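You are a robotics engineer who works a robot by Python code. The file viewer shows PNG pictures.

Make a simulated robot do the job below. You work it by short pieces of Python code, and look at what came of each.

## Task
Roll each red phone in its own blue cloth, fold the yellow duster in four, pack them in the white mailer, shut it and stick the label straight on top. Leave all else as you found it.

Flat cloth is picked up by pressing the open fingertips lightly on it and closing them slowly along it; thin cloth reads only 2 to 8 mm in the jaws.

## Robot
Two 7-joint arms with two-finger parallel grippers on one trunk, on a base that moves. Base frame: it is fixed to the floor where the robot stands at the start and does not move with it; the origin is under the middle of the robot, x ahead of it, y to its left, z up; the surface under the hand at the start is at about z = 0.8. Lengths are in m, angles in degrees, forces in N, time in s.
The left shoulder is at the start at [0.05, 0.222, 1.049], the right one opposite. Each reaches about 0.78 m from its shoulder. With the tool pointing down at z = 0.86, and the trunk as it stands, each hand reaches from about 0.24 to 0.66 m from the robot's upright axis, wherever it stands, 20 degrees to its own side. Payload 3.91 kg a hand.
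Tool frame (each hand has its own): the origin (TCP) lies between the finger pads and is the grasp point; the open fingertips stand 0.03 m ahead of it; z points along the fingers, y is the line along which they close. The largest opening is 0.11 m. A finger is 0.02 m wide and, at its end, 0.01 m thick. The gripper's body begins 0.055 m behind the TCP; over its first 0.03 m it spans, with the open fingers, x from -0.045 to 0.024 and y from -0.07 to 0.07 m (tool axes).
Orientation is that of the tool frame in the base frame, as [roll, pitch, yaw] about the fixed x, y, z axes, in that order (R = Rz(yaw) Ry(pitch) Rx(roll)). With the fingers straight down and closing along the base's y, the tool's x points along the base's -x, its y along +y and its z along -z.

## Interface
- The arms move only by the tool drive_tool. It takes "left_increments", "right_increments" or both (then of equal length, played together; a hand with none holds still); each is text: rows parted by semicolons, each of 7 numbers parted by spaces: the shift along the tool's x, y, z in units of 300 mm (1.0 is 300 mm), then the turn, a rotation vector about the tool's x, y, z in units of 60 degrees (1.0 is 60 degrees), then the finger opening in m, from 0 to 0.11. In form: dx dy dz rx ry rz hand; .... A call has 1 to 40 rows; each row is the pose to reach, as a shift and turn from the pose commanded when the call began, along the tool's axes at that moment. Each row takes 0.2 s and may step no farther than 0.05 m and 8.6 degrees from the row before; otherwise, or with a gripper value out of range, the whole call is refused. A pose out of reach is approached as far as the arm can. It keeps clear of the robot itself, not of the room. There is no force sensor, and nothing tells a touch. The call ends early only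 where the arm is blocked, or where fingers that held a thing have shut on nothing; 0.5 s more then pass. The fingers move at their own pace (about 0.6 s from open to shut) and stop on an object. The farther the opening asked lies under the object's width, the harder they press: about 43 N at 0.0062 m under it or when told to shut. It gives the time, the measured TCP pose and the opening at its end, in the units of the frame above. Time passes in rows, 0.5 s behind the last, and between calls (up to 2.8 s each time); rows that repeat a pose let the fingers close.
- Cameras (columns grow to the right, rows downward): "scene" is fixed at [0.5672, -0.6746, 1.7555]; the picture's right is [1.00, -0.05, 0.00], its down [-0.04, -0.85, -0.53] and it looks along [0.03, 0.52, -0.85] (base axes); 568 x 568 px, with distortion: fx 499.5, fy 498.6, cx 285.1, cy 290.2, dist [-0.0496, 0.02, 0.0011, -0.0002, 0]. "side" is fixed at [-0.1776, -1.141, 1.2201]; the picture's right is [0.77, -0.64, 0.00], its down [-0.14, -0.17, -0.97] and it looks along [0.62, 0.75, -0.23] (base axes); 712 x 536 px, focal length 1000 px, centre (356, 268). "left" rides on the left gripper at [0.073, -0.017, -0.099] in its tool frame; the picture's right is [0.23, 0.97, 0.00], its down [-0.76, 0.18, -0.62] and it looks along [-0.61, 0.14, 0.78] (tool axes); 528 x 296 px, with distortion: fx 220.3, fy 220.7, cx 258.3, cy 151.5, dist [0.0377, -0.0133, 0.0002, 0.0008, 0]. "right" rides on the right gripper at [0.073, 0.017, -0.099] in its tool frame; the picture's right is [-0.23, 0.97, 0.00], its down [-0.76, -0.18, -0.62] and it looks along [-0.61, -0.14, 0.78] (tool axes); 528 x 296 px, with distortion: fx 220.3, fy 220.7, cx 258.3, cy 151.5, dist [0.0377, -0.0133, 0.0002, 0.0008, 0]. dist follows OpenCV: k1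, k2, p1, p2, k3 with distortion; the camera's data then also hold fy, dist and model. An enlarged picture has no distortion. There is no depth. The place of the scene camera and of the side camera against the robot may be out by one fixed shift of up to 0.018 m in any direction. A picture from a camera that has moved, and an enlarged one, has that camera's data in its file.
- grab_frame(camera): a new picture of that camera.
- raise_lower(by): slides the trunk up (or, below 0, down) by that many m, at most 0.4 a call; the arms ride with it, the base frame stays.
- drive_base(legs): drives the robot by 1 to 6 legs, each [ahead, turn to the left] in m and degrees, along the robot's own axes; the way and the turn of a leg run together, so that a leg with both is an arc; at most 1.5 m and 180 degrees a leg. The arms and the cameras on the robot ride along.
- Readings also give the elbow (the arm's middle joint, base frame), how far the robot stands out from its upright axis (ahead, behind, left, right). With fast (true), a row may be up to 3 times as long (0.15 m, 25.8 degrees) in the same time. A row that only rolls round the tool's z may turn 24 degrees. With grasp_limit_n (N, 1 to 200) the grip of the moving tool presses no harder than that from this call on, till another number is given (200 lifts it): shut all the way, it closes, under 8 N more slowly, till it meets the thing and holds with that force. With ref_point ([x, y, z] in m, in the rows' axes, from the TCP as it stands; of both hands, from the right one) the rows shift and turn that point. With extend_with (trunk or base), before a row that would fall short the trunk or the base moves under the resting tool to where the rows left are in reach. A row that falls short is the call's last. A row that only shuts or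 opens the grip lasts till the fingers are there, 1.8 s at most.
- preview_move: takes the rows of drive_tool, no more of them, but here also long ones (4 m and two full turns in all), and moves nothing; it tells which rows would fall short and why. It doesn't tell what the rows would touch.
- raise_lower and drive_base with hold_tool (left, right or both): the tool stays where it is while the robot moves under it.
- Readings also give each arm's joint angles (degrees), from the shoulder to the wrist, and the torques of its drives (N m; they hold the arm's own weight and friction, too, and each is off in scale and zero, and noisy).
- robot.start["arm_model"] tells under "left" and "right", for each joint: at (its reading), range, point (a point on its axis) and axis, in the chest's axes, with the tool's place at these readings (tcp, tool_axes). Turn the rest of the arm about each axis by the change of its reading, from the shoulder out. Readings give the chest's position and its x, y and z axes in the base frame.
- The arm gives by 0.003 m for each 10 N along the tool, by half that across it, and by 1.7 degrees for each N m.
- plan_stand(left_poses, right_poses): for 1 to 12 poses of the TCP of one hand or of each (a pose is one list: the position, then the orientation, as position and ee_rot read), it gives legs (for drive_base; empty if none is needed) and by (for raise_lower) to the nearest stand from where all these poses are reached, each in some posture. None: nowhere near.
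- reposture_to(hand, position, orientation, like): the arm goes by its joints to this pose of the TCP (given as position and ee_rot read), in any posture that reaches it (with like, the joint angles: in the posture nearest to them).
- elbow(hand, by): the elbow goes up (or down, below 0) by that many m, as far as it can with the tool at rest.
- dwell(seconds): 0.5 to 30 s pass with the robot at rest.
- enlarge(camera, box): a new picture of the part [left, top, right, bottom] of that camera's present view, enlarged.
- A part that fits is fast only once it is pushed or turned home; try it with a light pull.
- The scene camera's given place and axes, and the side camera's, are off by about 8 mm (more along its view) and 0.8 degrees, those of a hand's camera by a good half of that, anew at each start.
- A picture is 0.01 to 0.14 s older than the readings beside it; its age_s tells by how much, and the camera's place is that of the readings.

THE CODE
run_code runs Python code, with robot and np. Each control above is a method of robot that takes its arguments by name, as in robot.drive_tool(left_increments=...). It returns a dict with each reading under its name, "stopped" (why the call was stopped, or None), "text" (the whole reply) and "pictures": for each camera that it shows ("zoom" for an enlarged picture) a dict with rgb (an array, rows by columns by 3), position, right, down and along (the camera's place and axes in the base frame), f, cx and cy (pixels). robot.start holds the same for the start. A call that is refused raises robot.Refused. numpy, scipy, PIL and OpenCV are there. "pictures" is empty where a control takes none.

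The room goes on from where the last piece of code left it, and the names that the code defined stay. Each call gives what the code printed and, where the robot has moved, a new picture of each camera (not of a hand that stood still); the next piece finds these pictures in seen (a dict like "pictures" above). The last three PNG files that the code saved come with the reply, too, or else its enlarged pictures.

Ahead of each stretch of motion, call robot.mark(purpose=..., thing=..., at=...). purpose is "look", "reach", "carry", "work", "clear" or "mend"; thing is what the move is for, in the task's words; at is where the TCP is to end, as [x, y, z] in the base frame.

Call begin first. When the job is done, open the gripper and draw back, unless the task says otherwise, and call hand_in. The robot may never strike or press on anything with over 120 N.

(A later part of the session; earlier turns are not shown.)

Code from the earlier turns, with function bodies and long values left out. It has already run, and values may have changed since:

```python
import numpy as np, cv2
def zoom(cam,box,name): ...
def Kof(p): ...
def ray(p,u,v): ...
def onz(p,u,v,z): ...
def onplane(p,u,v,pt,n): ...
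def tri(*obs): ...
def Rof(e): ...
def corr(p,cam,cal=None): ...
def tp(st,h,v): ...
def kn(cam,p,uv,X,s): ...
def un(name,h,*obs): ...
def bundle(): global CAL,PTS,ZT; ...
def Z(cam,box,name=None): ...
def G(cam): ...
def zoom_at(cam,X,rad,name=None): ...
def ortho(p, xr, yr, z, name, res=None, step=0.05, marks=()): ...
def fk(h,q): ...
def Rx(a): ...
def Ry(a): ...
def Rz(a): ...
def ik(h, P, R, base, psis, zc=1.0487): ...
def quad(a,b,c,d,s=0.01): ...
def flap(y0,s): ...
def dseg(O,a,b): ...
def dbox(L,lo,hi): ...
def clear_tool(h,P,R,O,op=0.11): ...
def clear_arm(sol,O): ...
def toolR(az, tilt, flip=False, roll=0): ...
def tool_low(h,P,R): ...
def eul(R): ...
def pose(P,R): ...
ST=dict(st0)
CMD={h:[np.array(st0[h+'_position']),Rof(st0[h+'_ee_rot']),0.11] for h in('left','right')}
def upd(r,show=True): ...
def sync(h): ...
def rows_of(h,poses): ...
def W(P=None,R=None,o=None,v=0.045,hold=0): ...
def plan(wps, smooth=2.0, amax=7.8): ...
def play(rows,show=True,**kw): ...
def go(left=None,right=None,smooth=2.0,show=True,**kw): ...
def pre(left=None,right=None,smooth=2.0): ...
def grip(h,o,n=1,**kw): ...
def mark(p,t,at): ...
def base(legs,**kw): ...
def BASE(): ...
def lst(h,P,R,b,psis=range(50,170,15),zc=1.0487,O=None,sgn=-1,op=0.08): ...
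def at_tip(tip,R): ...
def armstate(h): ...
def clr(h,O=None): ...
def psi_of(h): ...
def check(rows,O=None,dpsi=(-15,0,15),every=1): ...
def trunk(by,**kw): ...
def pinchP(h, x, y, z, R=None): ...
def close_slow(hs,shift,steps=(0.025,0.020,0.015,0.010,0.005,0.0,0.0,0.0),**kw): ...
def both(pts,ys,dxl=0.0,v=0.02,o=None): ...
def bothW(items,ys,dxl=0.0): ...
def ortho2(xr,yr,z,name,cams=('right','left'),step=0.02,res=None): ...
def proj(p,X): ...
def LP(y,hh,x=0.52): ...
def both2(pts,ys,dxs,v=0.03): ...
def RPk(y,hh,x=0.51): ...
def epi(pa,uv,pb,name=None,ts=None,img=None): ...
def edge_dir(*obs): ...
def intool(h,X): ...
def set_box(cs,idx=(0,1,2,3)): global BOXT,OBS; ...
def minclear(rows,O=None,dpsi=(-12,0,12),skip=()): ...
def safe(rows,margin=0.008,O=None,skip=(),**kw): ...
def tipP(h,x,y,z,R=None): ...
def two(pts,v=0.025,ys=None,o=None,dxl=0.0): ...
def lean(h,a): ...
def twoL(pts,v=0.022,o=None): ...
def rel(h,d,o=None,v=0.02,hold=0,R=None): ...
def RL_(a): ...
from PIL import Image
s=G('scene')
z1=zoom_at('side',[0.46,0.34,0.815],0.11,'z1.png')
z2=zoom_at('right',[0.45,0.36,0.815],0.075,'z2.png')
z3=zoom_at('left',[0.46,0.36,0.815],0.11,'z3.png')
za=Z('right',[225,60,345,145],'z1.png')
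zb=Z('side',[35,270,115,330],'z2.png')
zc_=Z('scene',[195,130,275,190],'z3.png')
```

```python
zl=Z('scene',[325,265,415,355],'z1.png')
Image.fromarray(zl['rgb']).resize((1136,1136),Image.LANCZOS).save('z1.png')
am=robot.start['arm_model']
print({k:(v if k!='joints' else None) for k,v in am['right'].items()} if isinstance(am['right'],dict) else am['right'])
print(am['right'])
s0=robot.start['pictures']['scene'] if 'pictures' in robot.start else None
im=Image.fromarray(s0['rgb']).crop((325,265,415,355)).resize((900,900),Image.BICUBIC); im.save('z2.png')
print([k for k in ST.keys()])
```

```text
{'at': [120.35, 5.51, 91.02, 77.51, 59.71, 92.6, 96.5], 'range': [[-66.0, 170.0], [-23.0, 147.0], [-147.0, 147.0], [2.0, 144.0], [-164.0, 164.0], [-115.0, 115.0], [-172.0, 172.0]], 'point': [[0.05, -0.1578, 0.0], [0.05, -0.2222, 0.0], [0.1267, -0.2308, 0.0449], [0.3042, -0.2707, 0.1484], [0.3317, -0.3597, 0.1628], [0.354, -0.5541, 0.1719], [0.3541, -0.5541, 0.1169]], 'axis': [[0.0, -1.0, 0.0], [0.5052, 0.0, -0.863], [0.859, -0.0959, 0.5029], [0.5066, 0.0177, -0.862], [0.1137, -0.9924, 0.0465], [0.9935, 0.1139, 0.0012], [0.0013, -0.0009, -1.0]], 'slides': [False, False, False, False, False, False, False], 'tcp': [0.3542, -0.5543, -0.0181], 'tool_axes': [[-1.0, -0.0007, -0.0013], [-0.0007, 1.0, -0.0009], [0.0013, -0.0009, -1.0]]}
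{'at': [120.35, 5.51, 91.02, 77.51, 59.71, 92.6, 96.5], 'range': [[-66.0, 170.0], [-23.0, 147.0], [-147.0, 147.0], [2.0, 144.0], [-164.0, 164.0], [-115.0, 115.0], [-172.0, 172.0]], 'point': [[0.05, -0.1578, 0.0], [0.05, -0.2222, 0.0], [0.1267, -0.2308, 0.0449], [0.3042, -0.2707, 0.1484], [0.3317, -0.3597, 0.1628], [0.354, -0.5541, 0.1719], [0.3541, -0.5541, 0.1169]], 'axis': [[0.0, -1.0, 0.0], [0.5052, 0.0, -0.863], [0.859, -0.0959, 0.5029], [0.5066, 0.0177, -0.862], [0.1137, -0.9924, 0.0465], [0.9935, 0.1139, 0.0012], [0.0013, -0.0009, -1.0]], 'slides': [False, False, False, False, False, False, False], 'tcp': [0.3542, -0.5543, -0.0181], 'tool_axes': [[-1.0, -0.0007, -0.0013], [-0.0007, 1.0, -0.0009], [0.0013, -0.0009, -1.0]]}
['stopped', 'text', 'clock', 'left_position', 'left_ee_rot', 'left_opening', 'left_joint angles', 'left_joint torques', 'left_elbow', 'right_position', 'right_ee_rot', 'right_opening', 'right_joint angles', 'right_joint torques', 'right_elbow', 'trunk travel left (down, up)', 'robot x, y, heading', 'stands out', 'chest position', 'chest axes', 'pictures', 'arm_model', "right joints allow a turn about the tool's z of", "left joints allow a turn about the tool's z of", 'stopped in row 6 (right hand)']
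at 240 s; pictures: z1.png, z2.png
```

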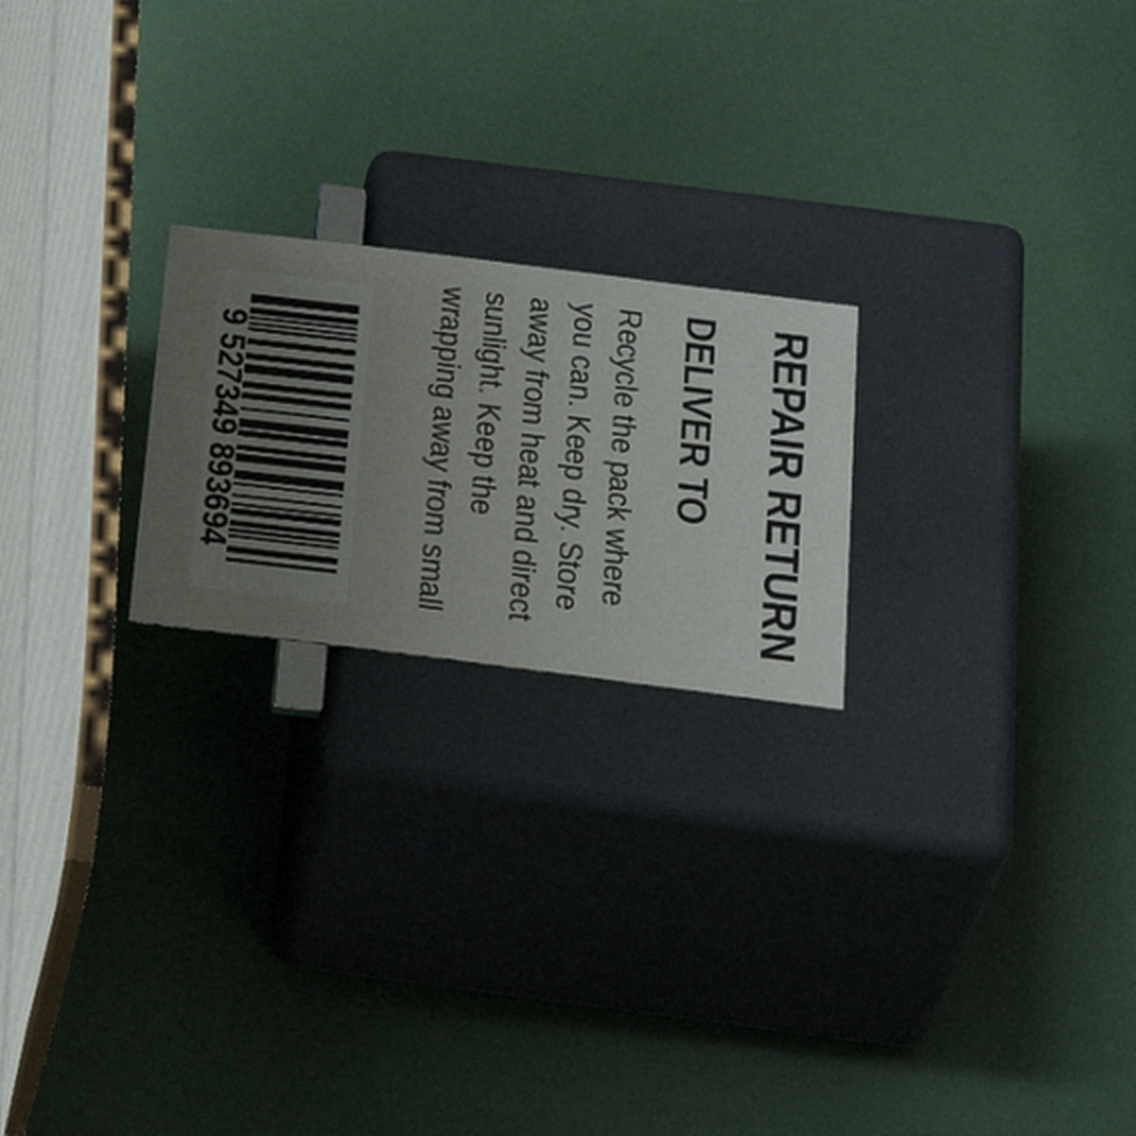

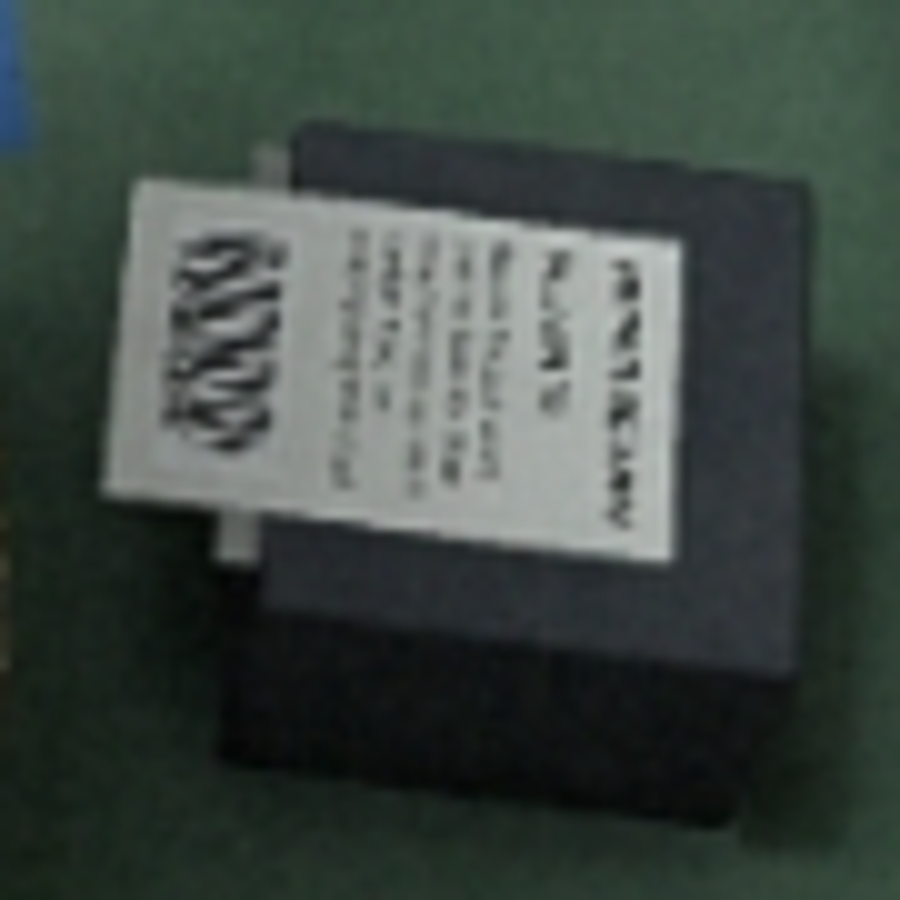

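```python
b1=onz(zl,915/2,1050/2,0.80); b2=onz(zl,285/2,960/2,0.80)
print(b1,b2)
for z in np.arange(0.86,0.921,0.01):
    print(round(z,3),onz(zl,1005/2,858/2,z).round(4),onz(zl,315/2,768/2,z).round(4))
for z in (0.87,0.88,0.89):
    c=[onz(zl,u/2,v/2,z) for u,v in [(171,225),(858,307),(844,710),(129,619)]]
    print(z,[x.round(4) for x in c],[round(np.linalg.norm(c[i]-c[(i+1)%4]),4) for i in range(4)], [round(np.degrees(np.arctan2(*(c[(i+1)%4]-c[i])[1::-1])),1) for i in range(4)])
    c=[onz(zl,u/2,v/2,z) for u,v in [(320,184),(366,188),(323,712),(273,707)]]
    print('  bar',[x.round(4) for x in c])
```

```text
[ 0.8327 -0.2369  0.8   ] [ 0.7294 -0.2158  0.8   ]
0.86 [ 0.8364 -0.2314  0.86  ] [ 0.7283 -0.2106  0.86  ]
0.87 [ 0.8335 -0.2363  0.87  ] [ 0.7267 -0.2157  0.87  ]
0.88 [ 0.8306 -0.2412  0.88  ] [ 0.725  -0.2209  0.88  ]
0.89 [ 0.8277 -0.2461  0.89  ] [ 0.7233 -0.226   0.89  ]
0.9 [ 0.8248 -0.251   0.9   ] [ 0.7216 -0.2311  0.9   ]
0.91 [ 0.8219 -0.2559  0.91  ] [ 0.7199 -0.2362  0.91  ]
0.92 [ 0.819  -0.2608  0.92  ] [ 0.7182 -0.2414  0.92  ]
0.87 [array([ 0.714 , -0.1129,  0.87  ]), array([ 0.8263, -0.1339,  0.87  ]), array([ 0.8122, -0.209 ,  0.87  ]), array([ 0.6997, -0.1875,  0.87  ])] [np.float64(0.1143), np.float64(0.0764), np.float64(0.1146), np.float64(0.076)] [np.float64(-10.6), np.float64(-100.6), np.float64(169.2), np.float64(79.2)]
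  bar [array([ 0.7398, -0.1058,  0.87  ]), array([ 0.7474, -0.107 ,  0.87  ]), array([ 0.7291, -0.2058,  0.87  ]), array([ 0.7212, -0.2045,  0.87  ])]
0.88 [array([ 0.7124, -0.1192,  0.88  ]), array([ 0.8235, -0.14  ,  0.88  ]), array([ 0.8096, -0.2142,  0.88  ]), array([ 0.6983, -0.193 ,  0.88  ])] [np.float64(0.113), np.float64(0.0756), np.float64(0.1133), np.float64(0.0751)] [np.float64(-10.6), np.float64(-100.6), np.float64(169.2), np.float64(79.2)]
  bar [array([ 0.738 , -0.1122,  0.88  ]), array([ 0.7455, -0.1133,  0.88  ]), array([ 0.7273, -0.211 ,  0.88  ]), array([ 0.7195, -0.2098,  0.88  ])]
0.89 [array([ 0.7109, -0.1255,  0.89  ]), array([ 0.8207, -0.146 ,  0.89  ]), array([ 0.8069, -0.2194,  0.89  ]), array([ 0.697 , -0.1984,  0.89  ])] [np.float64(0.1118), np.float64(0.0747), np.float64(0.112), np.float64(0.0743)] [np.float64(-10.6), np.float64(-100.6), np.float64(169.2), np.float64(79.2)]
  bar [array([ 0.7361, -0.1186,  0.89  ]), array([ 0.7436, -0.1197,  0.89  ]), array([ 0.7256, -0.2162,  0.89  ]), array([ 0.7179, -0.215 ,  0.89  ])]
at 240 s; pictures: none, as the robot has not moved
```

```python
def two_tip(p_a,p_b):
    # pose with the fingers' end centres at p_a (tool +y finger) and p_b (tool -y finger), fingers as upright as that allows
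    p_a=np.array(p_a,float);p_b=np.array(p_b,float)
    y=p_a-p_b; L=np.linalg.norm(y); y/=L
    z=np.array([0,0,-1.0]); z=z-y*(z@y); z/=np.linalg.norm(z)
    R=np.column_stack([np.cross(y,z),y,z])
    return (p_a+p_b)/2-0.03*z,R,L-0.01
print(toolR(90,0,True))
pin=np.array([0.507,0.374,0.8032])
Pa,Ra,oa=two_tip(pin,[0.461,0.378,0.8048])
Pb,Rb,ob=two_tip(pin,[0.415,0.382,0.8046])
print(Pa,eul(Ra),oa,Pb,eul(Rb),ob)
mids=[two_tip(pin,np.array([0.461,0.378,0.8048])*(1-t)+np.array([0.415,0.382,0.8046])*t) for t in np.linspace(0,1,8)[1:]]
rows1=pre(right=[W(Pa+[0,0,0.035],Ra,oa,v=0.02),W(Pa,Ra,oa,v=0.012,hold=1)]+[W(P,R,o,v=0.02) for P,R,o in mids]+[W(Pb,Rb,ob,v=0.02,hold=1),W(Pb+[-0.002,0,0.03],Rb,ob,v=0.015),W(Pb+[0.01,-0.02,0.085],Rb,ob,v=0.035)],smooth=1.0)
print(rows1 if isinstance(rows1,str) else {k:len(v) for k,v in rows1.items()})
```

```text
[[ 0.  1.  0.]
 [ 1. -0.  0.]
 [ 0.  0. -1.]]
[0.485  0.3759 0.834 ] [np.float64(-178.01538952704686), np.float64(0.0), np.float64(85.0302592718897)] 0.036201298683045675 [0.4615 0.378  0.8339] [np.float64(-179.13145204096787), np.float64(0.0), np.float64(85.03025927188972)] 0.08235778256324697
rows 21 every row is in reach
{'right': 21}
at 240 s; pictures: scene, side
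```

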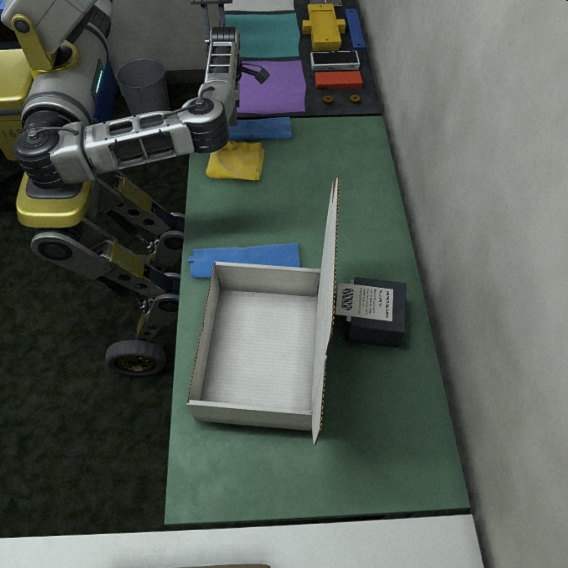

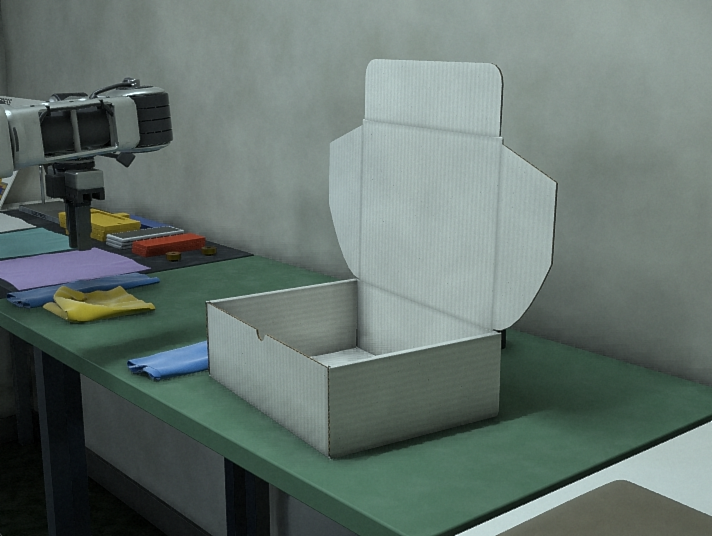

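```python
def showrows(rows,h):
    for r in rows[h]:
        P,R,o=r[0],r[1],r[2]
        a=P+R@np.array([0,o/2+0.005,0.03]); b=P+R@np.array([0,-o/2-0.005,0.03])
        print(P.round(4),np.round(eul(R),1),round(o,4),'tips',a.round(4),b.round(4))
print(type(rows1['right'][0]),len(rows1['right'][0]))
showrows(rows1,'right')
```

```text
<class 'tuple'> 3
[0.4898 0.3798 0.9177] [-179.9    0.1    3.8] 0.0245 tips [0.4909 0.3626 0.8877] [0.4886 0.3971 0.8877]
[0.4893 0.3794 0.9131] [-179.8    0.2   11.5] 0.0256 tips [0.4928 0.3621 0.883 ] [0.4857 0.397  0.8832]
[0.4889 0.3791 0.9085] [-179.6    0.3   19.2] 0.0268 tips [0.4947 0.3619 0.8784] [0.4826 0.3966 0.8786]
[0.4884 0.3787 0.9039] [-179.4    0.3   26.9] 0.0279 tips [0.4967 0.362  0.8737] [0.4796 0.3958 0.8741]
[0.488  0.3783 0.8993] [-179.2    0.4   34.6] 0.029 tips [0.4986 0.3625 0.869 ] [0.4765 0.3946 0.8695]
[0.4875 0.378  0.8946] [-179.     0.4   42.3] 0.0301 tips [0.5005 0.3634 0.8643] [0.4736 0.393  0.865 ]
[0.4871 0.3776 0.89  ] [-178.8    0.4   49.9] 0.0312 tips [0.5022 0.3646 0.8596] [0.4707 0.3911 0.8605]
[0.4866 0.3772 0.8854] [-178.6    0.3   57.6] 0.0323 tips [0.5038 0.3662 0.8549] [0.4681 0.3888 0.8559]
[0.4862 0.3769 0.8808] [-178.4    0.3   65.3] 0.0334 tips [0.5051 0.368  0.8502] [0.4657 0.3861 0.8514]
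[0.4857 0.3765 0.8762] [-178.3    0.2   73. ] 0.0345 tips [0.5061 0.3702 0.8455] [0.4636 0.3832 0.8469]
[0.4853 0.3761 0.8716] [-178.1    0.1   80.7] 0.0356 tips [0.5068 0.3726 0.8408] [0.4618 0.3799 0.8423]
[0.485  0.3759 0.8637] [-178.    0.   85.] 0.0362 tips [0.507 0.374 0.833] [0.461  0.378  0.8346]
[0.485  0.3759 0.8519] [-178.    0.   85.] 0.0362 tips [0.507  0.374  0.8212] [0.461  0.378  0.8228]
[0.485  0.3759 0.8401] [-178.    0.   85.] 0.0362 tips [0.507  0.374  0.8093] [0.461  0.378  0.8109]
[0.4755 0.3767 0.834 ] [-178.6    0.    85. ] 0.0547 tips [0.507  0.374  0.8032] [0.4426 0.3796 0.8048]
[0.4621 0.3779 0.8339] [-179.1    0.    85. ] 0.0812 tips [0.507  0.374  0.8032] [0.4162 0.3819 0.8046]
[0.4612 0.378  0.8384] [-179.1    0.    85. ] 0.0824 tips [0.5067 0.374  0.8077] [0.4147 0.382  0.8091]
[0.4602 0.378  0.8526] [-179.1    0.    85. ] 0.0824 tips [0.5058 0.374  0.8219] [0.4138 0.382  0.8233]
[0.4614 0.3747 0.8722] [-179.1    0.    85. ] 0.0824 tips [0.507  0.3708 0.8415] [0.415  0.3788 0.8429]
[0.468  0.3637 0.9032] [-179.1    0.    85. ] 0.0824 tips [0.5136 0.3597 0.8725] [0.4216 0.3677 0.8739]
[0.4715 0.358  0.9189] [-179.1    0.    85. ] 0.0824 tips [0.517  0.354  0.8882] [0.425  0.362  0.8896]
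at 240 s; pictures: none, as the robot has not moved
```

```python
r=list(rows1['right'][:14])+[(Pa,Ra,oa)]*2+[(P,R,o) for P,R,o in mids]+[(Pb,Rb,ob)]+[(Pb+np.array(d),Rb,ob) for d in ([-0.001,0,0.006],[-0.001,0,0.02],[0.002,-0.005,0.045],[0.008,-0.016,0.07],[0.012,-0.025,0.085])]
mark('work','yellow duster',Pb)
res=safe({'right':r},skip=('table',)) if False else None
print(minclear({'right':r}))
```

```text
(0.086, 'right', 14, 'table')
at 240 s; pictures: none, as the robot has not moved
```

```python
mark('work','yellow duster',Pb)
safe({'right':r})
za=zoom_at('right',[0.47,0.33,0.81],0.11,'z1.png')
zb=Z('side',[35,270,125,337],'z2.png')
zc_=Z('scene',[195,125,275,195],'z3.png')
```

```text
min clearance (0.086, 'right', 14, 'table')
right n 29 at [0.4731, 0.3524, 0.92] err mm [-0.4 -0.6  1.1] deg 0.1 op 0.0828 elb [0.463, 0.064, 1.118] q [92.2, -1.2, -91.7, 89.8, -87.1, 88.1, 6.4] zc 1.1075
at 246 s; pictures: scene, right, side, z1.png, z2.png, z3.png
```

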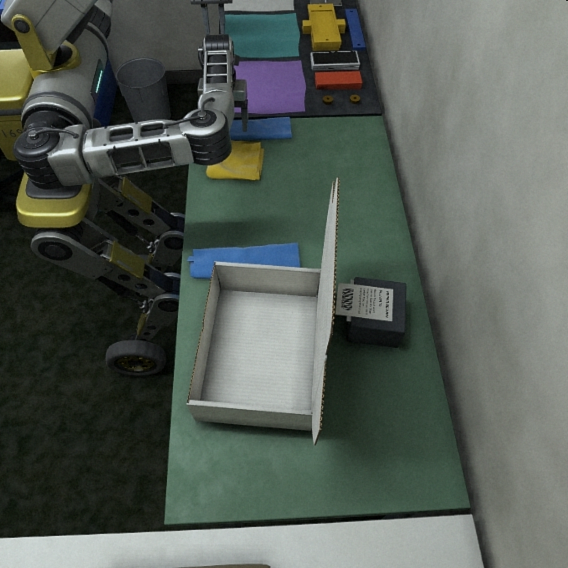

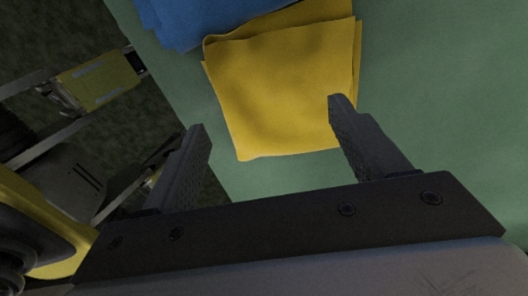

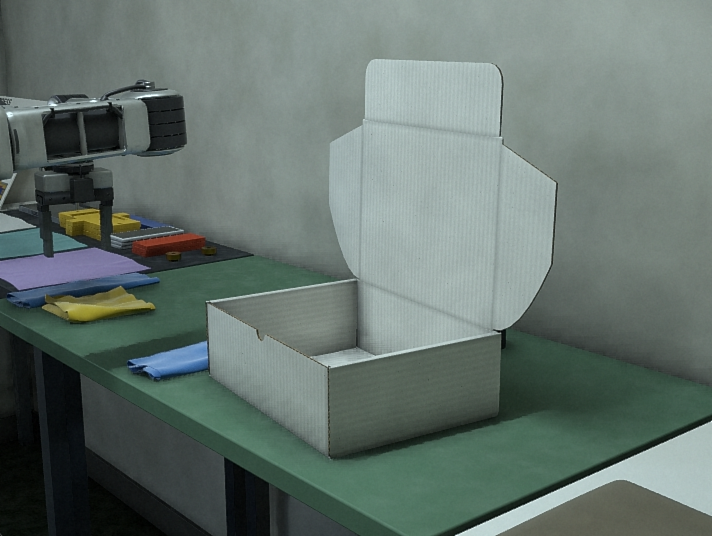

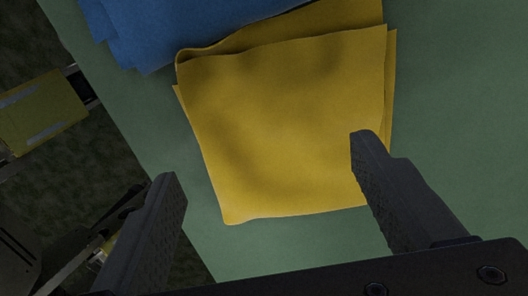

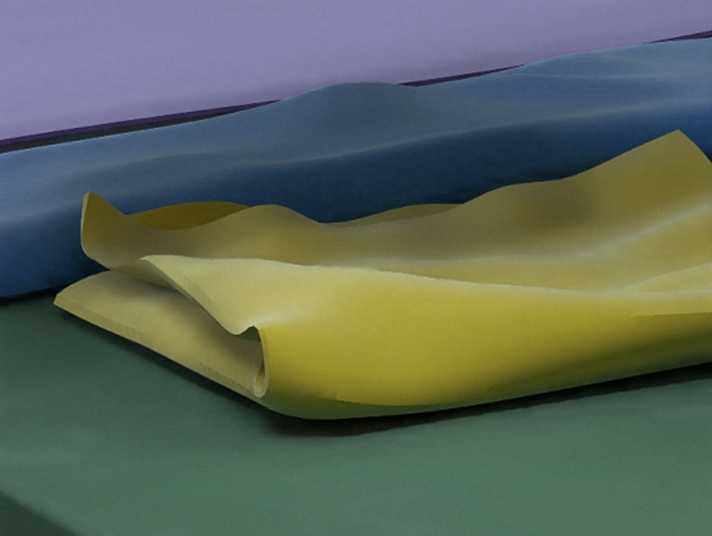

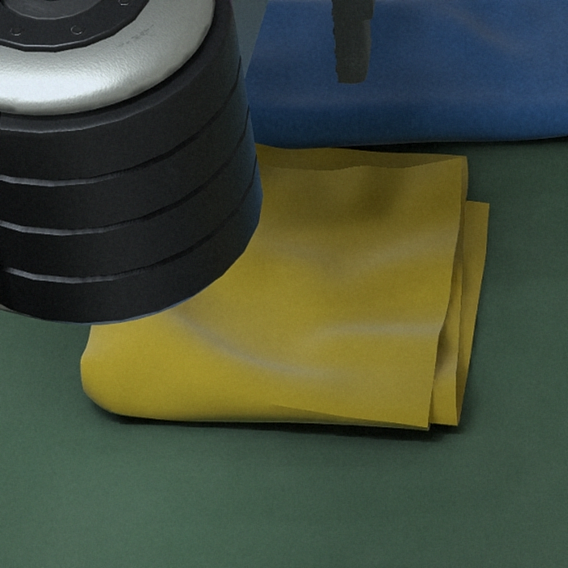

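```python
def boxframe(c,deg):
    a=np.array([np.cos(np.radians(deg)),np.sin(np.radians(deg)),0]); n=np.array([-a[1],a[0],0])
    return lambda u,v,z: np.array([c[0],c[1],0])+u*a+v*n+np.array([0,0,z])
B0=boxframe((0.546,-0.236),-7.7); B1=boxframe((0.515,-0.288),-9.5)
g0=B0(-0.0525,0.1495,0.905); g1=B1(-0.0525,0.1495,0.905)
print(g0,g1)
R0=toolR(-7.7,0,True); R1=toolR(-9.5,0,True)
rows=pre(right=[W(np.array([0.50,0.05,0.975]),R0,0.045,v=0.045),W(g0+[0,0,0.06],R0,0.045,v=0.035),W(g0,R0,0.045,v=0.018)])
print(minclear(rows)); showrows(rows,'right')
```

```text
[ 0.514  -0.0808  0.905 ] [ 0.4879 -0.1319  0.905 ]
rows 21 every row is in reach
(0.0, 'right', 18, 'fing')
[0.474  0.3462 0.9202] [-179.1    0.    83. ] 0.0815 tips [0.519  0.3406 0.8895] [0.4282 0.3518 0.8908]
[0.4757 0.3275 0.9236] [-179.2    0.1   77.2] 0.0792 tips [0.5188 0.3177 0.893 ] [0.4318 0.3374 0.8942]
[0.4779 0.302  0.9283] [-179.3    0.1   69.4] 0.0761 tips [0.5178 0.287  0.8978] [0.4372 0.3172 0.8989]
[0.4801 0.2766 0.933 ] [-179.3    0.1   61.6] 0.0729 tips [0.5163 0.257  0.9026] [0.4433 0.2963 0.9035]
[0.4824 0.2511 0.9378] [-179.4    0.2   53.8] 0.0698 tips [0.5143 0.2277 0.9074] [0.4499 0.2747 0.9082]
[0.4846 0.2256 0.9425] [-179.5    0.2   46. ] 0.0667 tips [0.5119 0.1991 0.9121] [0.4568 0.2523 0.9128]
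[0.4868 0.2001 0.9472] [-179.6    0.2   38.3] 0.0635 tips [0.5094 0.1714 0.9169] [0.4639 0.2291 0.9175]
[0.4891 0.1747 0.9519] [-179.7    0.2   30.5] 0.0604 tips [0.5067 0.1444 0.9217] [0.4711 0.2051 0.9221]
[0.4913 0.1492 0.9566] [-179.7    0.2   22.7] 0.0572 tips [0.5041 0.1183 0.9265] [0.4782 0.1803 0.9268]
[0.4935 0.1237 0.9613] [-179.8    0.1   14.9] 0.0541 tips [0.5017 0.0928 0.9312] [0.4852 0.1548 0.9315]
[0.4958 0.0982 0.9661] [-179.9    0.1    7.1] 0.0509 tips [0.4995 0.0681 0.936 ] [0.492  0.1285 0.9361]
[0.498  0.0727 0.9707] [-179.9    0.    -0.7] 0.0478 tips [0.4976 0.0438 0.9407] [0.4983 0.1016 0.9408]
[0.5007 0.0443 0.9731] [-180.    0.   -6.] 0.0457 tips [0.4978 0.0166 0.9431] [0.5036 0.072  0.9431]
[0.5041 0.0116 0.9721] [180.    0.   -7.7] 0.045 tips [ 0.5004 -0.0156  0.9421] [0.5078 0.0389 0.9421]
[ 0.5078 -0.0231  0.9694] [180.    0.   -7.7] 0.045 tips [ 0.5041 -0.0503  0.9394] [0.5115 0.0042 0.9394]
[ 0.5114 -0.0564  0.9662] [180.    0.   -7.7] 0.045 tips [ 0.5077 -0.0837  0.9362] [ 0.5151 -0.0292  0.9362]
[ 0.5135 -0.0764  0.957 ] [180.    0.   -7.7] 0.045 tips [ 0.5098 -0.1037  0.927 ] [ 0.5172 -0.0492  0.927 ]
[ 0.514  -0.0808  0.941 ] [180.    0.   -7.7] 0.045 tips [ 0.5103 -0.1081  0.911 ] [ 0.5177 -0.0536  0.911 ]
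[ 0.514  -0.0808  0.923 ] [180.    0.   -7.7] 0.045 tips [ 0.5103 -0.1081  0.893 ] [ 0.5177 -0.0536  0.893 ]
[ 0.514  -0.0808  0.9098] [180.    0.   -7.7] 0.045 tips [ 0.5103 -0.1081  0.8798] [ 0.5177 -0.0536  0.8798]
[ 0.514  -0.0808  0.905 ] [180.    0.   -7.7] 0.045 tips [ 0.5103 -0.1081  0.875 ] [ 0.5177 -0.0536  0.875 ]
at 246 s; pictures: scene, side
```

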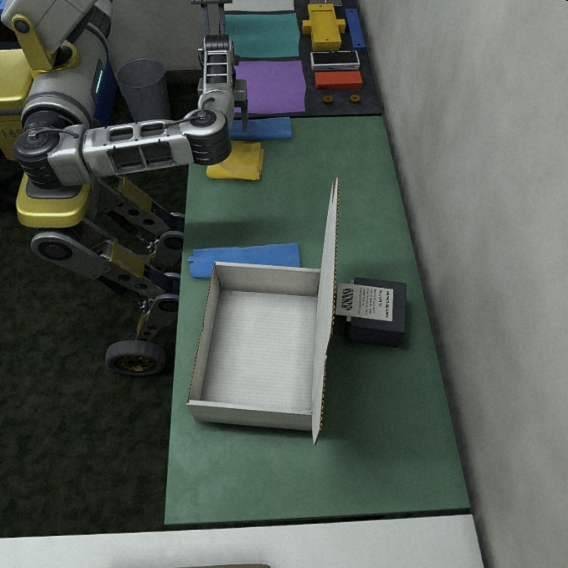

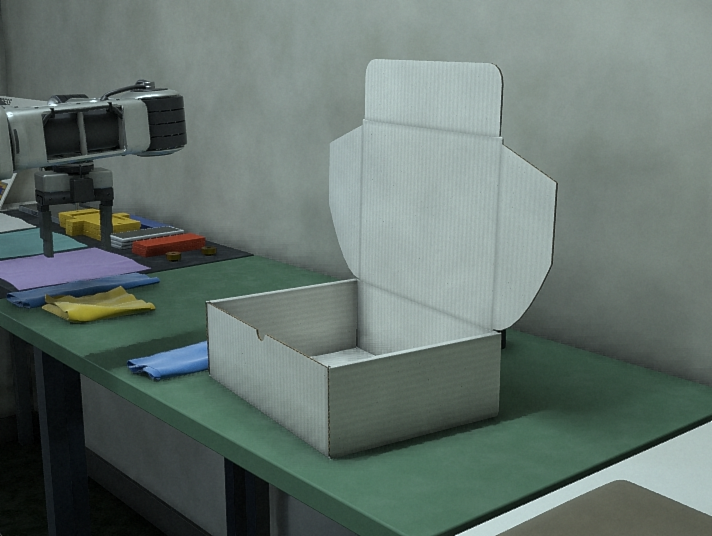

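```python
print(minclear(rows,skip=('fing',)))
mark('mend','white mailer',g0)
r1={'right':rows['right'][:16]+[(g0+[0,0,0.052],R0,0.045)]}
safe(r1)
r=G('right')
import cv2
def draw(p,pts,name,sc=2,lines=()):
    im=cv2.resize(p['rgb'],None,fx=sc,fy=sc,interpolation=cv2.INTER_CUBIC)
    for X in pts:
        u,v=proj(p,np.array(X,float))[:2]
        cv2.circle(im,(int(round((u+.5)*sc-.5)),int(round((v+.5)*sc-.5))),3,(255,0,0),1)
    Image.fromarray(im).save(name)
pts=[B0(u,0.154,0.903) for u in np.linspace(-0.1125,0.1125,10)]+[B0(-0.1125,v,0.903) for v in np.linspace(-0.154,0.154,12)]+[B0(u,-0.154,0.903) for u in np.linspace(-0.1125,0.1125,10)]
draw(r,pts,'r.png')
```

```text
(0.057, 'right', 20, 'body')
min clearance (0.024, 'right', 16, 'fing')
right n 17 at [0.514, -0.0809, 0.9575] err mm [-0.  -0.1  0.5] deg 0.3 op 0.0448 elb [0.276, -0.242, 1.121] q [96.8, 72.6, -90.3, 109.9, -85.7, 95.1, 45.6] zc 1.1081
Traceback (most recent call last):
  File "code109", line 14, in <module>
    draw(r,pts,'r.png')
    ~~~~^^^^^^^^^^^^^^^
  File "code109", line 10, in draw
    u,v=proj(p,np.array(X,float))[:2]
    ^^^
ValueError: not enough values to unpack (expected 2, got 1)
at 250 s; pictures: scene, right, side
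```

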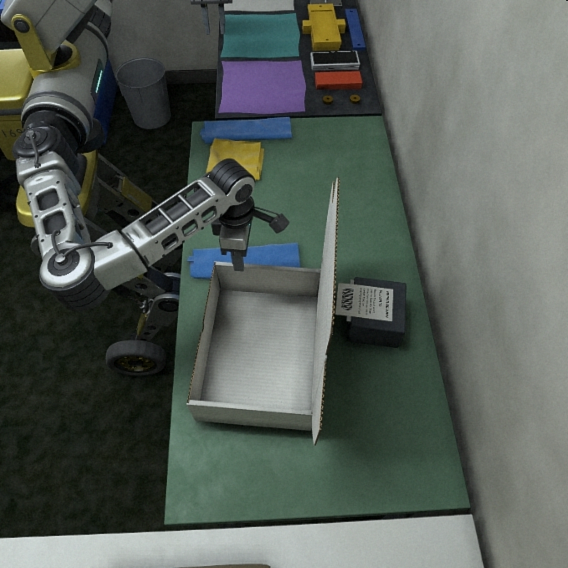

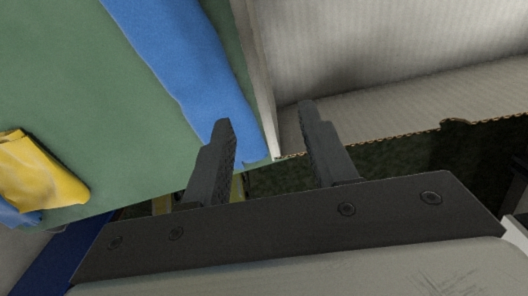

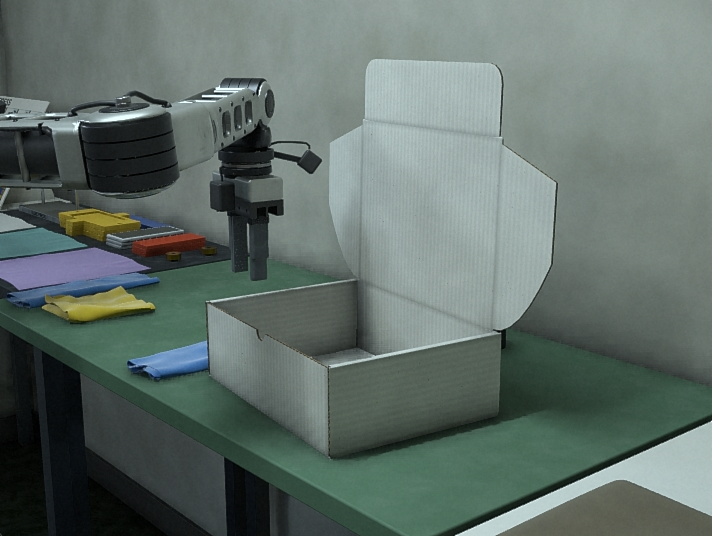

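```python
def draw(p,pts,name,sc=2,col=(255,0,0)):
    im=cv2.resize(p['rgb'],None,fx=sc,fy=sc,interpolation=cv2.INTER_CUBIC)
    uv=np.array(proj(p,np.array(pts,float))).reshape(-1,2)
    for u,v in uv:
        if abs(u)<5000 and abs(v)<5000: cv2.circle(im,(int(round((u+.5)*sc-.5)),int(round((v+.5)*sc-.5))),2,col,-1)
    Image.fromarray(im).save(name)
draw(r,pts,'r.png')
zz=Z('right',[215,60,375,180],'z1.png')
Image.fromarray(zz['rgb']).resize((1056,592),Image.LANCZOS).save('z1.png')
rB0=r
```

```text
at 250 s; pictures: r.png, z1.png
```

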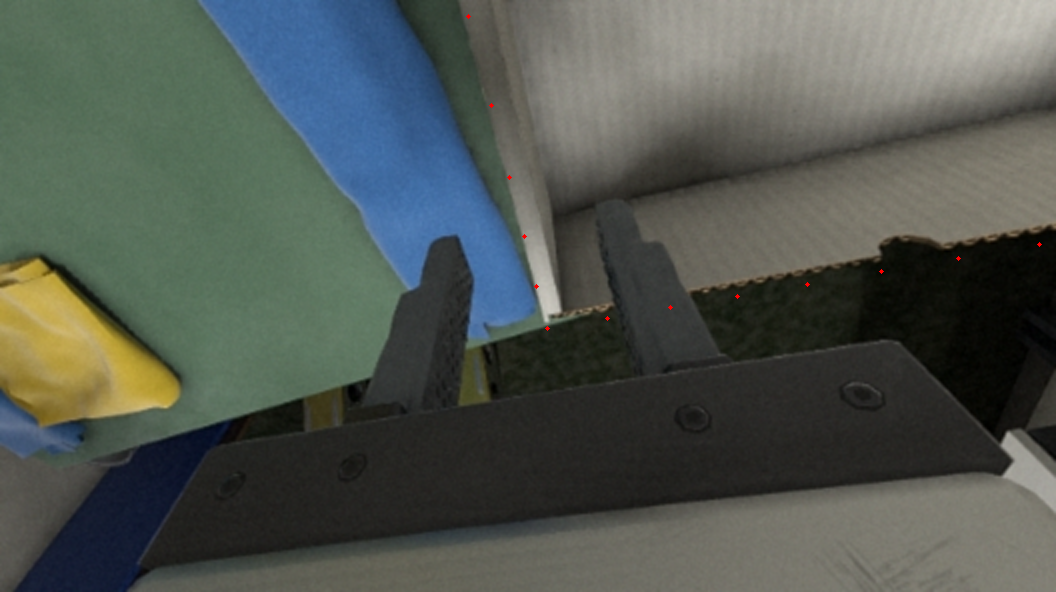

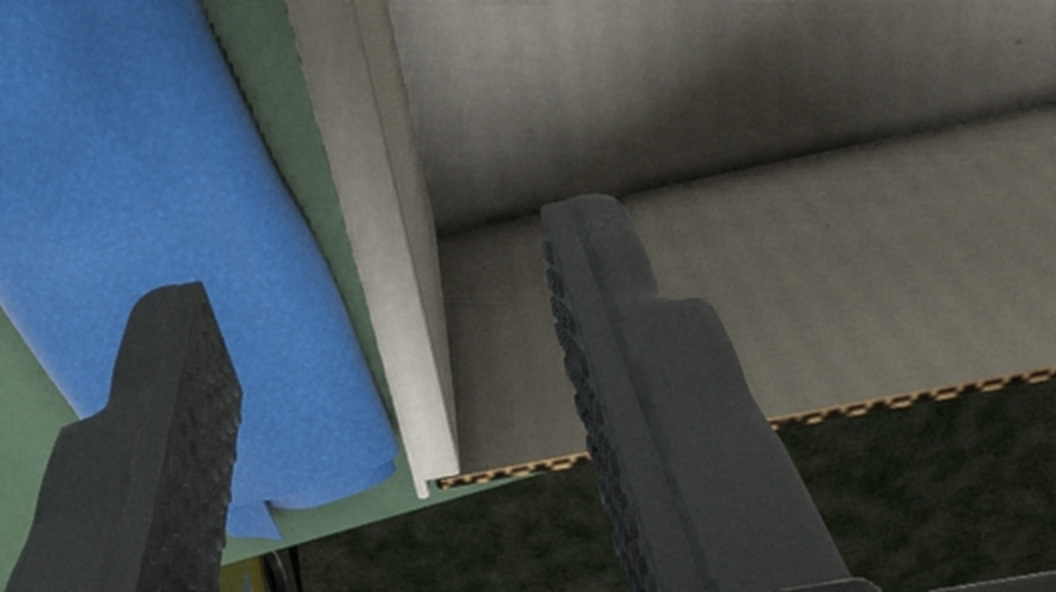

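```python
def lin(h,pts,start=None):
    # explicit rows: pts = [(P,R,o,n),...], n equal steps to each
    from scipy.spatial.transform import Rotation as Ro
    P0,R0_,o0=start if start is not None else CMD[h]
    out=[]
    for P,R,o,n in pts:
        P=P0 if P is None else np.array(P,float); R=R0_ if R is None else R; o=o0 if o is None else o
        rv=Ro.from_matrix(R@R0_.T).as_rotvec()
        for k in range(1,n+1):
            t=k/n
            out.append((P0+(P-P0)*t,Ro.from_rotvec(rv*t).as_matrix()@R0_,o0+(o-o0)*t))
        P0,R0_,o0=P,R,o
    return out
g0c=B0(-0.0525,0.149,0.905); g1c=B1(-0.0525,0.149,0.905)
safe({'right':lin('right',[(g0c,R0,0.03,3)])},skip=('fing',))
res=grip('right',0.0,grasp_limit_n=12)
print(ST['right_opening'])
```

```text
min clearance (0.057, 'right', 2, 'body')
right n 3 at [0.5136, -0.0813, 0.9048] err mm [-0.3  0.  -0.2] deg 0.2 op 0.03 elb [0.275, -0.243, 1.108] q [90.4, 73.0, -93.0, 110.4, -90.6, 87.5, 45.5] zc 1.1081
right n 1 at [0.5137, -0.0811, 0.9053] err mm [-0.2  0.2  0.3] deg 0.2 op 0.0088 elb [0.275, -0.243, 1.108] q [90.4, 72.9, -92.9, 110.5, -90.6, 87.6, 45.6] zc 1.108
0.0088
at 253 s; pictures: scene, right, side
```

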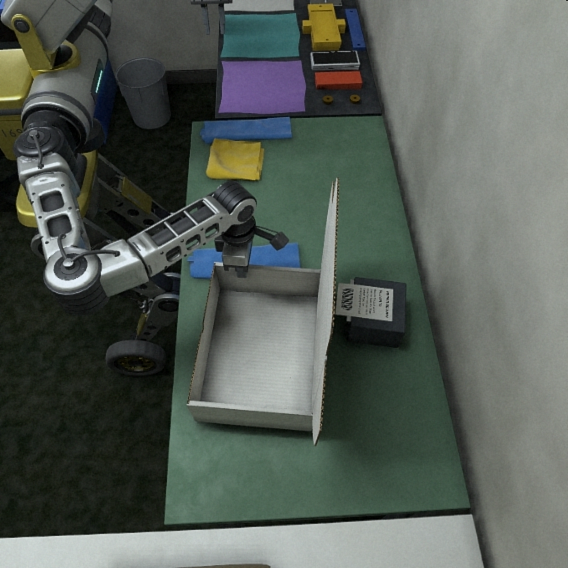

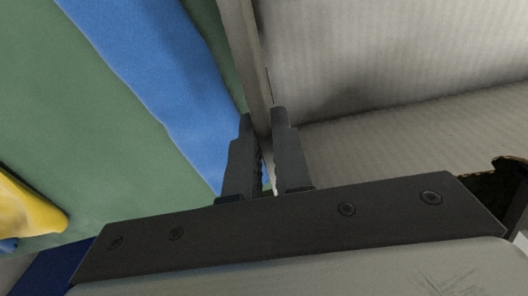

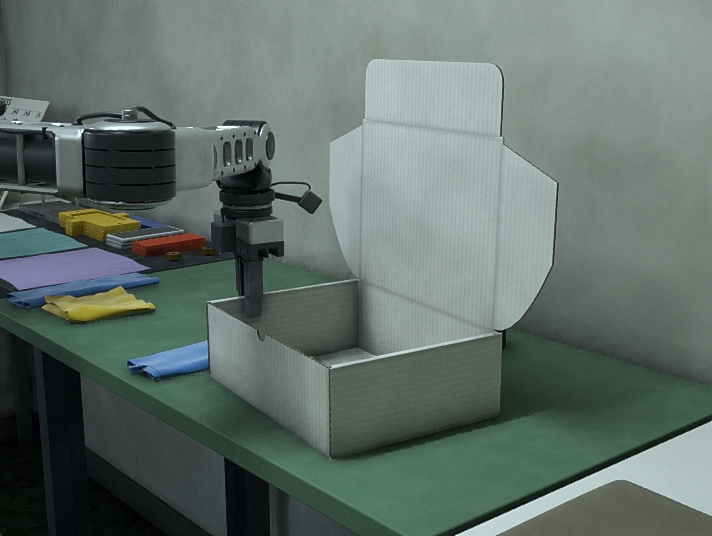

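```python
mark('mend','white mailer',g1c)
play({'right':lin('right',[(g0c*0.92+g1c*0.08,None,None,1),(g0c*0.08+g1c*0.92,R1,None,4),(g1c,R1,None,1),(g1c,R1,0.03,2)])})
set_box([B1(-0.1125,-0.154,0.903),B1(-0.1125,0.154,0.903),B1(0.1125,0.154,0.903),B1(0.1125,-0.154,0.903)])
RB=toolR(0,3,True)
mark('reach','red phone in blue cloth',[0.51,-0.008,0.915])
r_=lin('right',[(g1c+[0,0,0.02],R1,0.032,1),(g1c+[0.001,0.004,0.045],R1,0.04,1),(g1c+[0.006,0.035,0.055],toolR(-7,1,True),0.06,1),(g1c+[0.012,0.075,0.048],toolR(-4,2,True),0.08,1),([0.506,-0.022,0.935],toolR(-1,3,True),0.102,1),([0.508,-0.008,0.915],RB,0.102,1)])
safe({'right':r_},skip=('fing',))
r=G('right'); s=G('scene')
ortho(r,(0.36,0.68),(-0.12,0.10),0.812,'o1.png',step=0.02)
ortho(s,(0.36,0.68),(-0.12,0.10),0.812,'o2.png',step=0.02)
```

```text
Traceback (most recent call last):
  File "code112", line 2, in <module>
    play({'right':lin('right',[(g0c*0.92+g1c*0.08,None,None,1),(g0c*0.08+g1c*0.92,R1,None,4),(g1c,R1,None,1),(g1c,R1,0.03,2)])})
    ~~~~^^^^^^^^^^^^^^^^^^^^^^^^^^^^^^^^^^^^^^^^^^^^^^^^^^^^^^^^^^^^^^^^^^^^^^^^^^^^^^^^^^^^^^^^^^^^^^^^^^^^^^^^^^^^^^^^^^^^^^^^
  File "code16", line 30, in play
    r=robot.drive_tool(**{h+'_increments':rows_of(h,v[i:i+m]) for h,v in rows.items()},**kw)
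Refused: row 2 steps farther than a row can; nothing moved
at 253 s; pictures: scene, side
```

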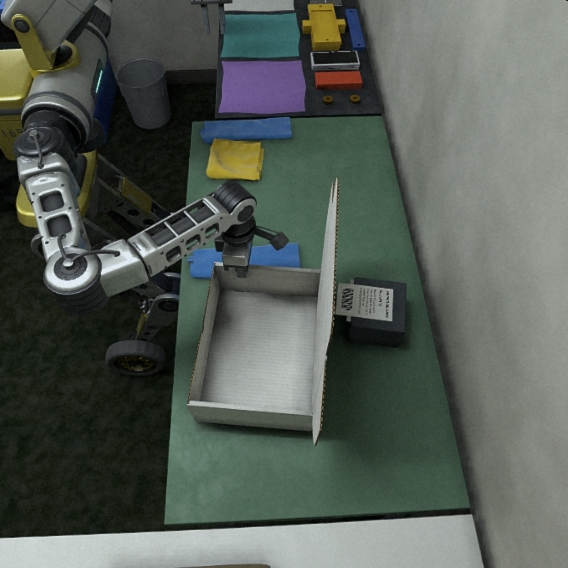

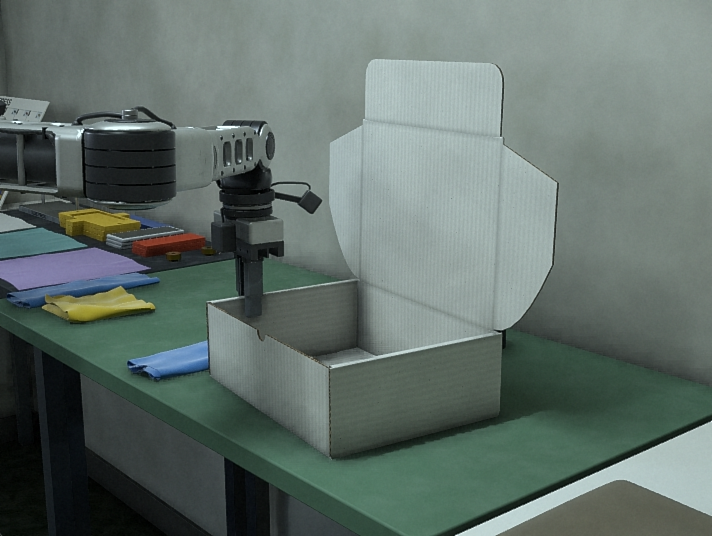

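```python
rr={'right':lin('right',[(g0c*0.92+g1c*0.08,None,None,1),(g0c*0.08+g1c*0.92,R1,None,4),(g1c,R1,None,1),(g1c,R1,0.03,2)])}
showrows(rr,'right')
print(g0c,g1c,CMD['right'])
print(rows_of('right',rr['right']))
```

```text
[ 0.5118 -0.0854  0.905 ] [180.    0.   -7.7] 0.0 tips [ 0.5112 -0.0903  0.875 ] [ 0.5125 -0.0804  0.875 ]
[ 0.5064 -0.0961  0.905 ] [180.    0.   34.9] 0.0 tips [ 0.5092 -0.1002  0.875 ] [ 0.5035 -0.092   0.875 ]
[ 0.5009 -0.1068  0.905 ] [180.    0.   77.6] 0.0 tips [ 0.5058 -0.1079  0.875 ] [ 0.496  -0.1058  0.875 ]
[ 0.4954 -0.1176  0.905 ] [180.    0.  120.2] 0.0 tips [ 0.4997 -0.1151  0.875 ] [ 0.4911 -0.1201  0.875 ]
[ 0.4899 -0.1283  0.905 ] [180.    0.  162.8] 0.0 tips [ 0.4914 -0.1235  0.875 ] [ 0.4884 -0.1331  0.875 ]
[ 0.4878 -0.1324  0.905 ] [180.    0.  162.8] 0.0 tips [ 0.4893 -0.1276  0.875 ] [ 0.4863 -0.1372  0.875 ]
[ 0.4878 -0.1324  0.905 ] [180.    0.  162.8] 0.015 tips [ 0.4915 -0.1204  0.875 ] [ 0.4841 -0.1443  0.875 ]
[ 0.4878 -0.1324  0.905 ] [180.    0.  162.8] 0.03 tips [ 0.4937 -0.1133  0.875 ] [ 0.4819 -0.1515  0.875 ]
[ 0.5139 -0.0813  0.905 ] [ 0.4878 -0.1324  0.905 ] [array([ 0.5139, -0.0813,  0.905 ]), array([[ 0.991, -0.134,  0.   ],
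       [-0.134, -0.991,  0.   ],
       [ 0.   ,  0.   , -1.   ]]), 0.0]
-0.00508 0.01443 0.00000 0.00000 0.00000 0.00000 0.0000; -0.01841 0.05231 0.00000 0.00000 0.00000 -0.71042 0.0000; -0.03175 0.09018 0.00000 0.00000 0.00000 -1.42083 0.0000; -0.04508 0.12806 0.00000 -0.00000 -0.00000 -2.13125 0.0000; -0.05841 0.16593 0.00000 -0.00000 -0.00000 -2.84167 0.0000; -0.06349 0.18036 0.00000 -0.00000 -0.00000 -2.84167 0.0000; -0.06349 0.18036 0.00000 -0.00000 -0.00000 -2.84167 0.0150; -0.06349 0.18036 0.00000 -0.00000 -0.00000 -2.84167 0.0300
at 253 s; pictures: none, as the robot has not moved
```

```python
import types,dis
def gnames(co):
    s={i.argval for i in dis.get_instructions(co) if i.opname in('LOAD_GLOBAL','STORE_GLOBAL')}
    for c in co.co_consts:
        if isinstance(c,types.CodeType): s|=gnames(c)
    return s
use={}
for k,f in list(globals().items()):
    if isinstance(f,types.FunctionType) and f.__globals__ is globals():
        for n_ in gnames(f.__code__):
            if n_ in globals(): use.setdefault(n_,[]).append(k)
print('DATA',{k:v for k,v in use.items() if not callable(globals()[k]) and not isinstance(globals()[k],types.ModuleType)})
print('FUNCS',[k for k in use if callable(globals()[k])])
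Rg0=R0.copy()
R0=np.diag([-1.,1.,-1.])
print(eul(toolR(-7.7,0,True)),eul(toolR(-9.5,0,True)),toolR(-90,10,True).round(3),CMD['left'][1].round(3))
```

```text
DATA {'robot': ['zoom', 'Z', 'G', 'base', 'play', 'pre', 'mark', 'trunk'], 'CAL': ['corr', 'bundle'], 'KN': ['kn', 'bundle'], 'UN': ['un', 'bundle'], 'S0': ['bundle'], 'ZT': ['bundle', 'tool_low'], 'CAMS': ['bundle'], 'PTS': ['bundle'], 'ST': ['intool', 'upd', 'sync', 'play', 'BASE', 'armstate', 'clr', 'check', 'trunk', 'minclear'], 'AM': ['fk'], '_e': ['ik'], '_d4': ['ik'], 'LIM': ['ik'], '_q4': ['ik'], '_f': ['ik'], 'R0': ['ik', 'toolR'], 'CMD': ['sync', 'rows_of', 'plan', 'play', 'grip', 'close_slow', 'rel', 'lin'], 'OBS': ['lst', 'clr', 'check', 'set_box', 'minclear'], 'RP': ['pinchP'], 'RL0': ['LP'], 'RR180': ['RPk'], 'REF': ['set_box'], 'BOXT': ['set_box'], 'OBS0': ['set_box'], 'RS': ['tipP', 'two', 'lean'], 'yD': ['two'], 'RF0': ['RL_']}
FUNCS ['Kof', 'ray', '_old_proj', 'Rot', 'Rof', 'corr', 'proj', 'least_squares', 'tri', 'Z', 'G', 'Ry', 'Rz', 'quad', 'dbox', 'dseg', 'upd', 'sync', 'eul', 'Slerp', 'rows_of', 'plan', 'play', 'clear_tool', 'ik', 'clear_arm', 'fk', 'BASE', 'armstate', 'tool_low', 'psi_of', 'at_tip', 'W', 'pinchP', 'ortho', 'minclear', 'tipP', 'lean', 'Rx', 'gnames']
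[np.float64(180.0), np.float64(0.0), np.float64(-7.699999999999992)] [np.float64(180.0), np.float64(0.0), np.float64(-9.499999999999995)] [[ 0.    -1.     0.   ]
 [-0.985 -0.    -0.174]
 [ 0.174  0.    -0.985]] [[-0.    -1.    -0.   ]
 [-0.985  0.    -0.174]
 [ 0.174 -0.    -0.985]]
at 253 s; pictures: none, as the robot has not moved
```

```python
Rg1=toolR(-9.5,0,True)
rr={'right':lin('right',[(g0c*0.92+g1c*0.08,None,None,1),(g0c*0.08+g1c*0.92,Rg1,None,4),(g1c,Rg1,None,1),(g1c,Rg1,0.0,1),(g1c,Rg1,0.03,1),(g1c,Rg1,0.03,1)])}
assert all(abs(eul(x[1])[2]+8.6)<1.0 for x in rr['right'])
mark('mend','white mailer',g1c)
play(rr)
set_box([B1(-0.1125,-0.154,0.903),B1(-0.1125,0.154,0.903),B1(0.1125,0.154,0.903),B1(0.1125,-0.154,0.903)])
RB=toolR(0,3,True)
mark('reach','red phone in blue cloth',[0.508,-0.008,0.915])
r_=lin('right',[(g1c+[0,0,0.02],Rg1,0.032,1),(g1c+[0.001,0.004,0.045],Rg1,0.04,1),(g1c+[0.006,0.035,0.055],toolR(-7,1,True),0.06,1),(g1c+[0.012,0.075,0.048],toolR(-4,2,True),0.08,1),([0.506,-0.022,0.935],toolR(-1,3,True),0.102,1),([0.508,-0.008,0.915],RB,0.102,1)])
safe({'right':r_},skip=('fing',))
r=G('right'); s=G('scene')
ortho(r,(0.36,0.68),(-0.12,0.10),0.812,'o1.png',step=0.02)
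ortho(s,(0.36,0.68),(-0.12,0.10),0.812,'o2.png',step=0.02)
```

```text
right n 9 at [0.4876, -0.1324, 0.9053] err mm [-0.2 -0.   0.3] deg 0.4 op 0.0298 elb [0.228, -0.257, 1.107] q [89.6, 82.5, -92.0, 111.4, -90.7, 87.8, 39.2] zc 1.108
box turn -9.7 centre [ 0.515 -0.288] was [ 0.5254 -0.2498] res 0.0028189299466923057
min clearance (0.058, 'right', 1, 'cam')
right n 6 at [0.5074, -0.0078, 0.9156] err mm [-0.6  0.2  0.6] deg 0.1 op 0.1018 elb [0.31, -0.227, 1.113] q [92.4, 65.7, -93.4, 118.5, -92.0, 86.7, 53.5] zc 1.108
at 257 s; pictures: scene, right, side, o1.png, o2.png
```

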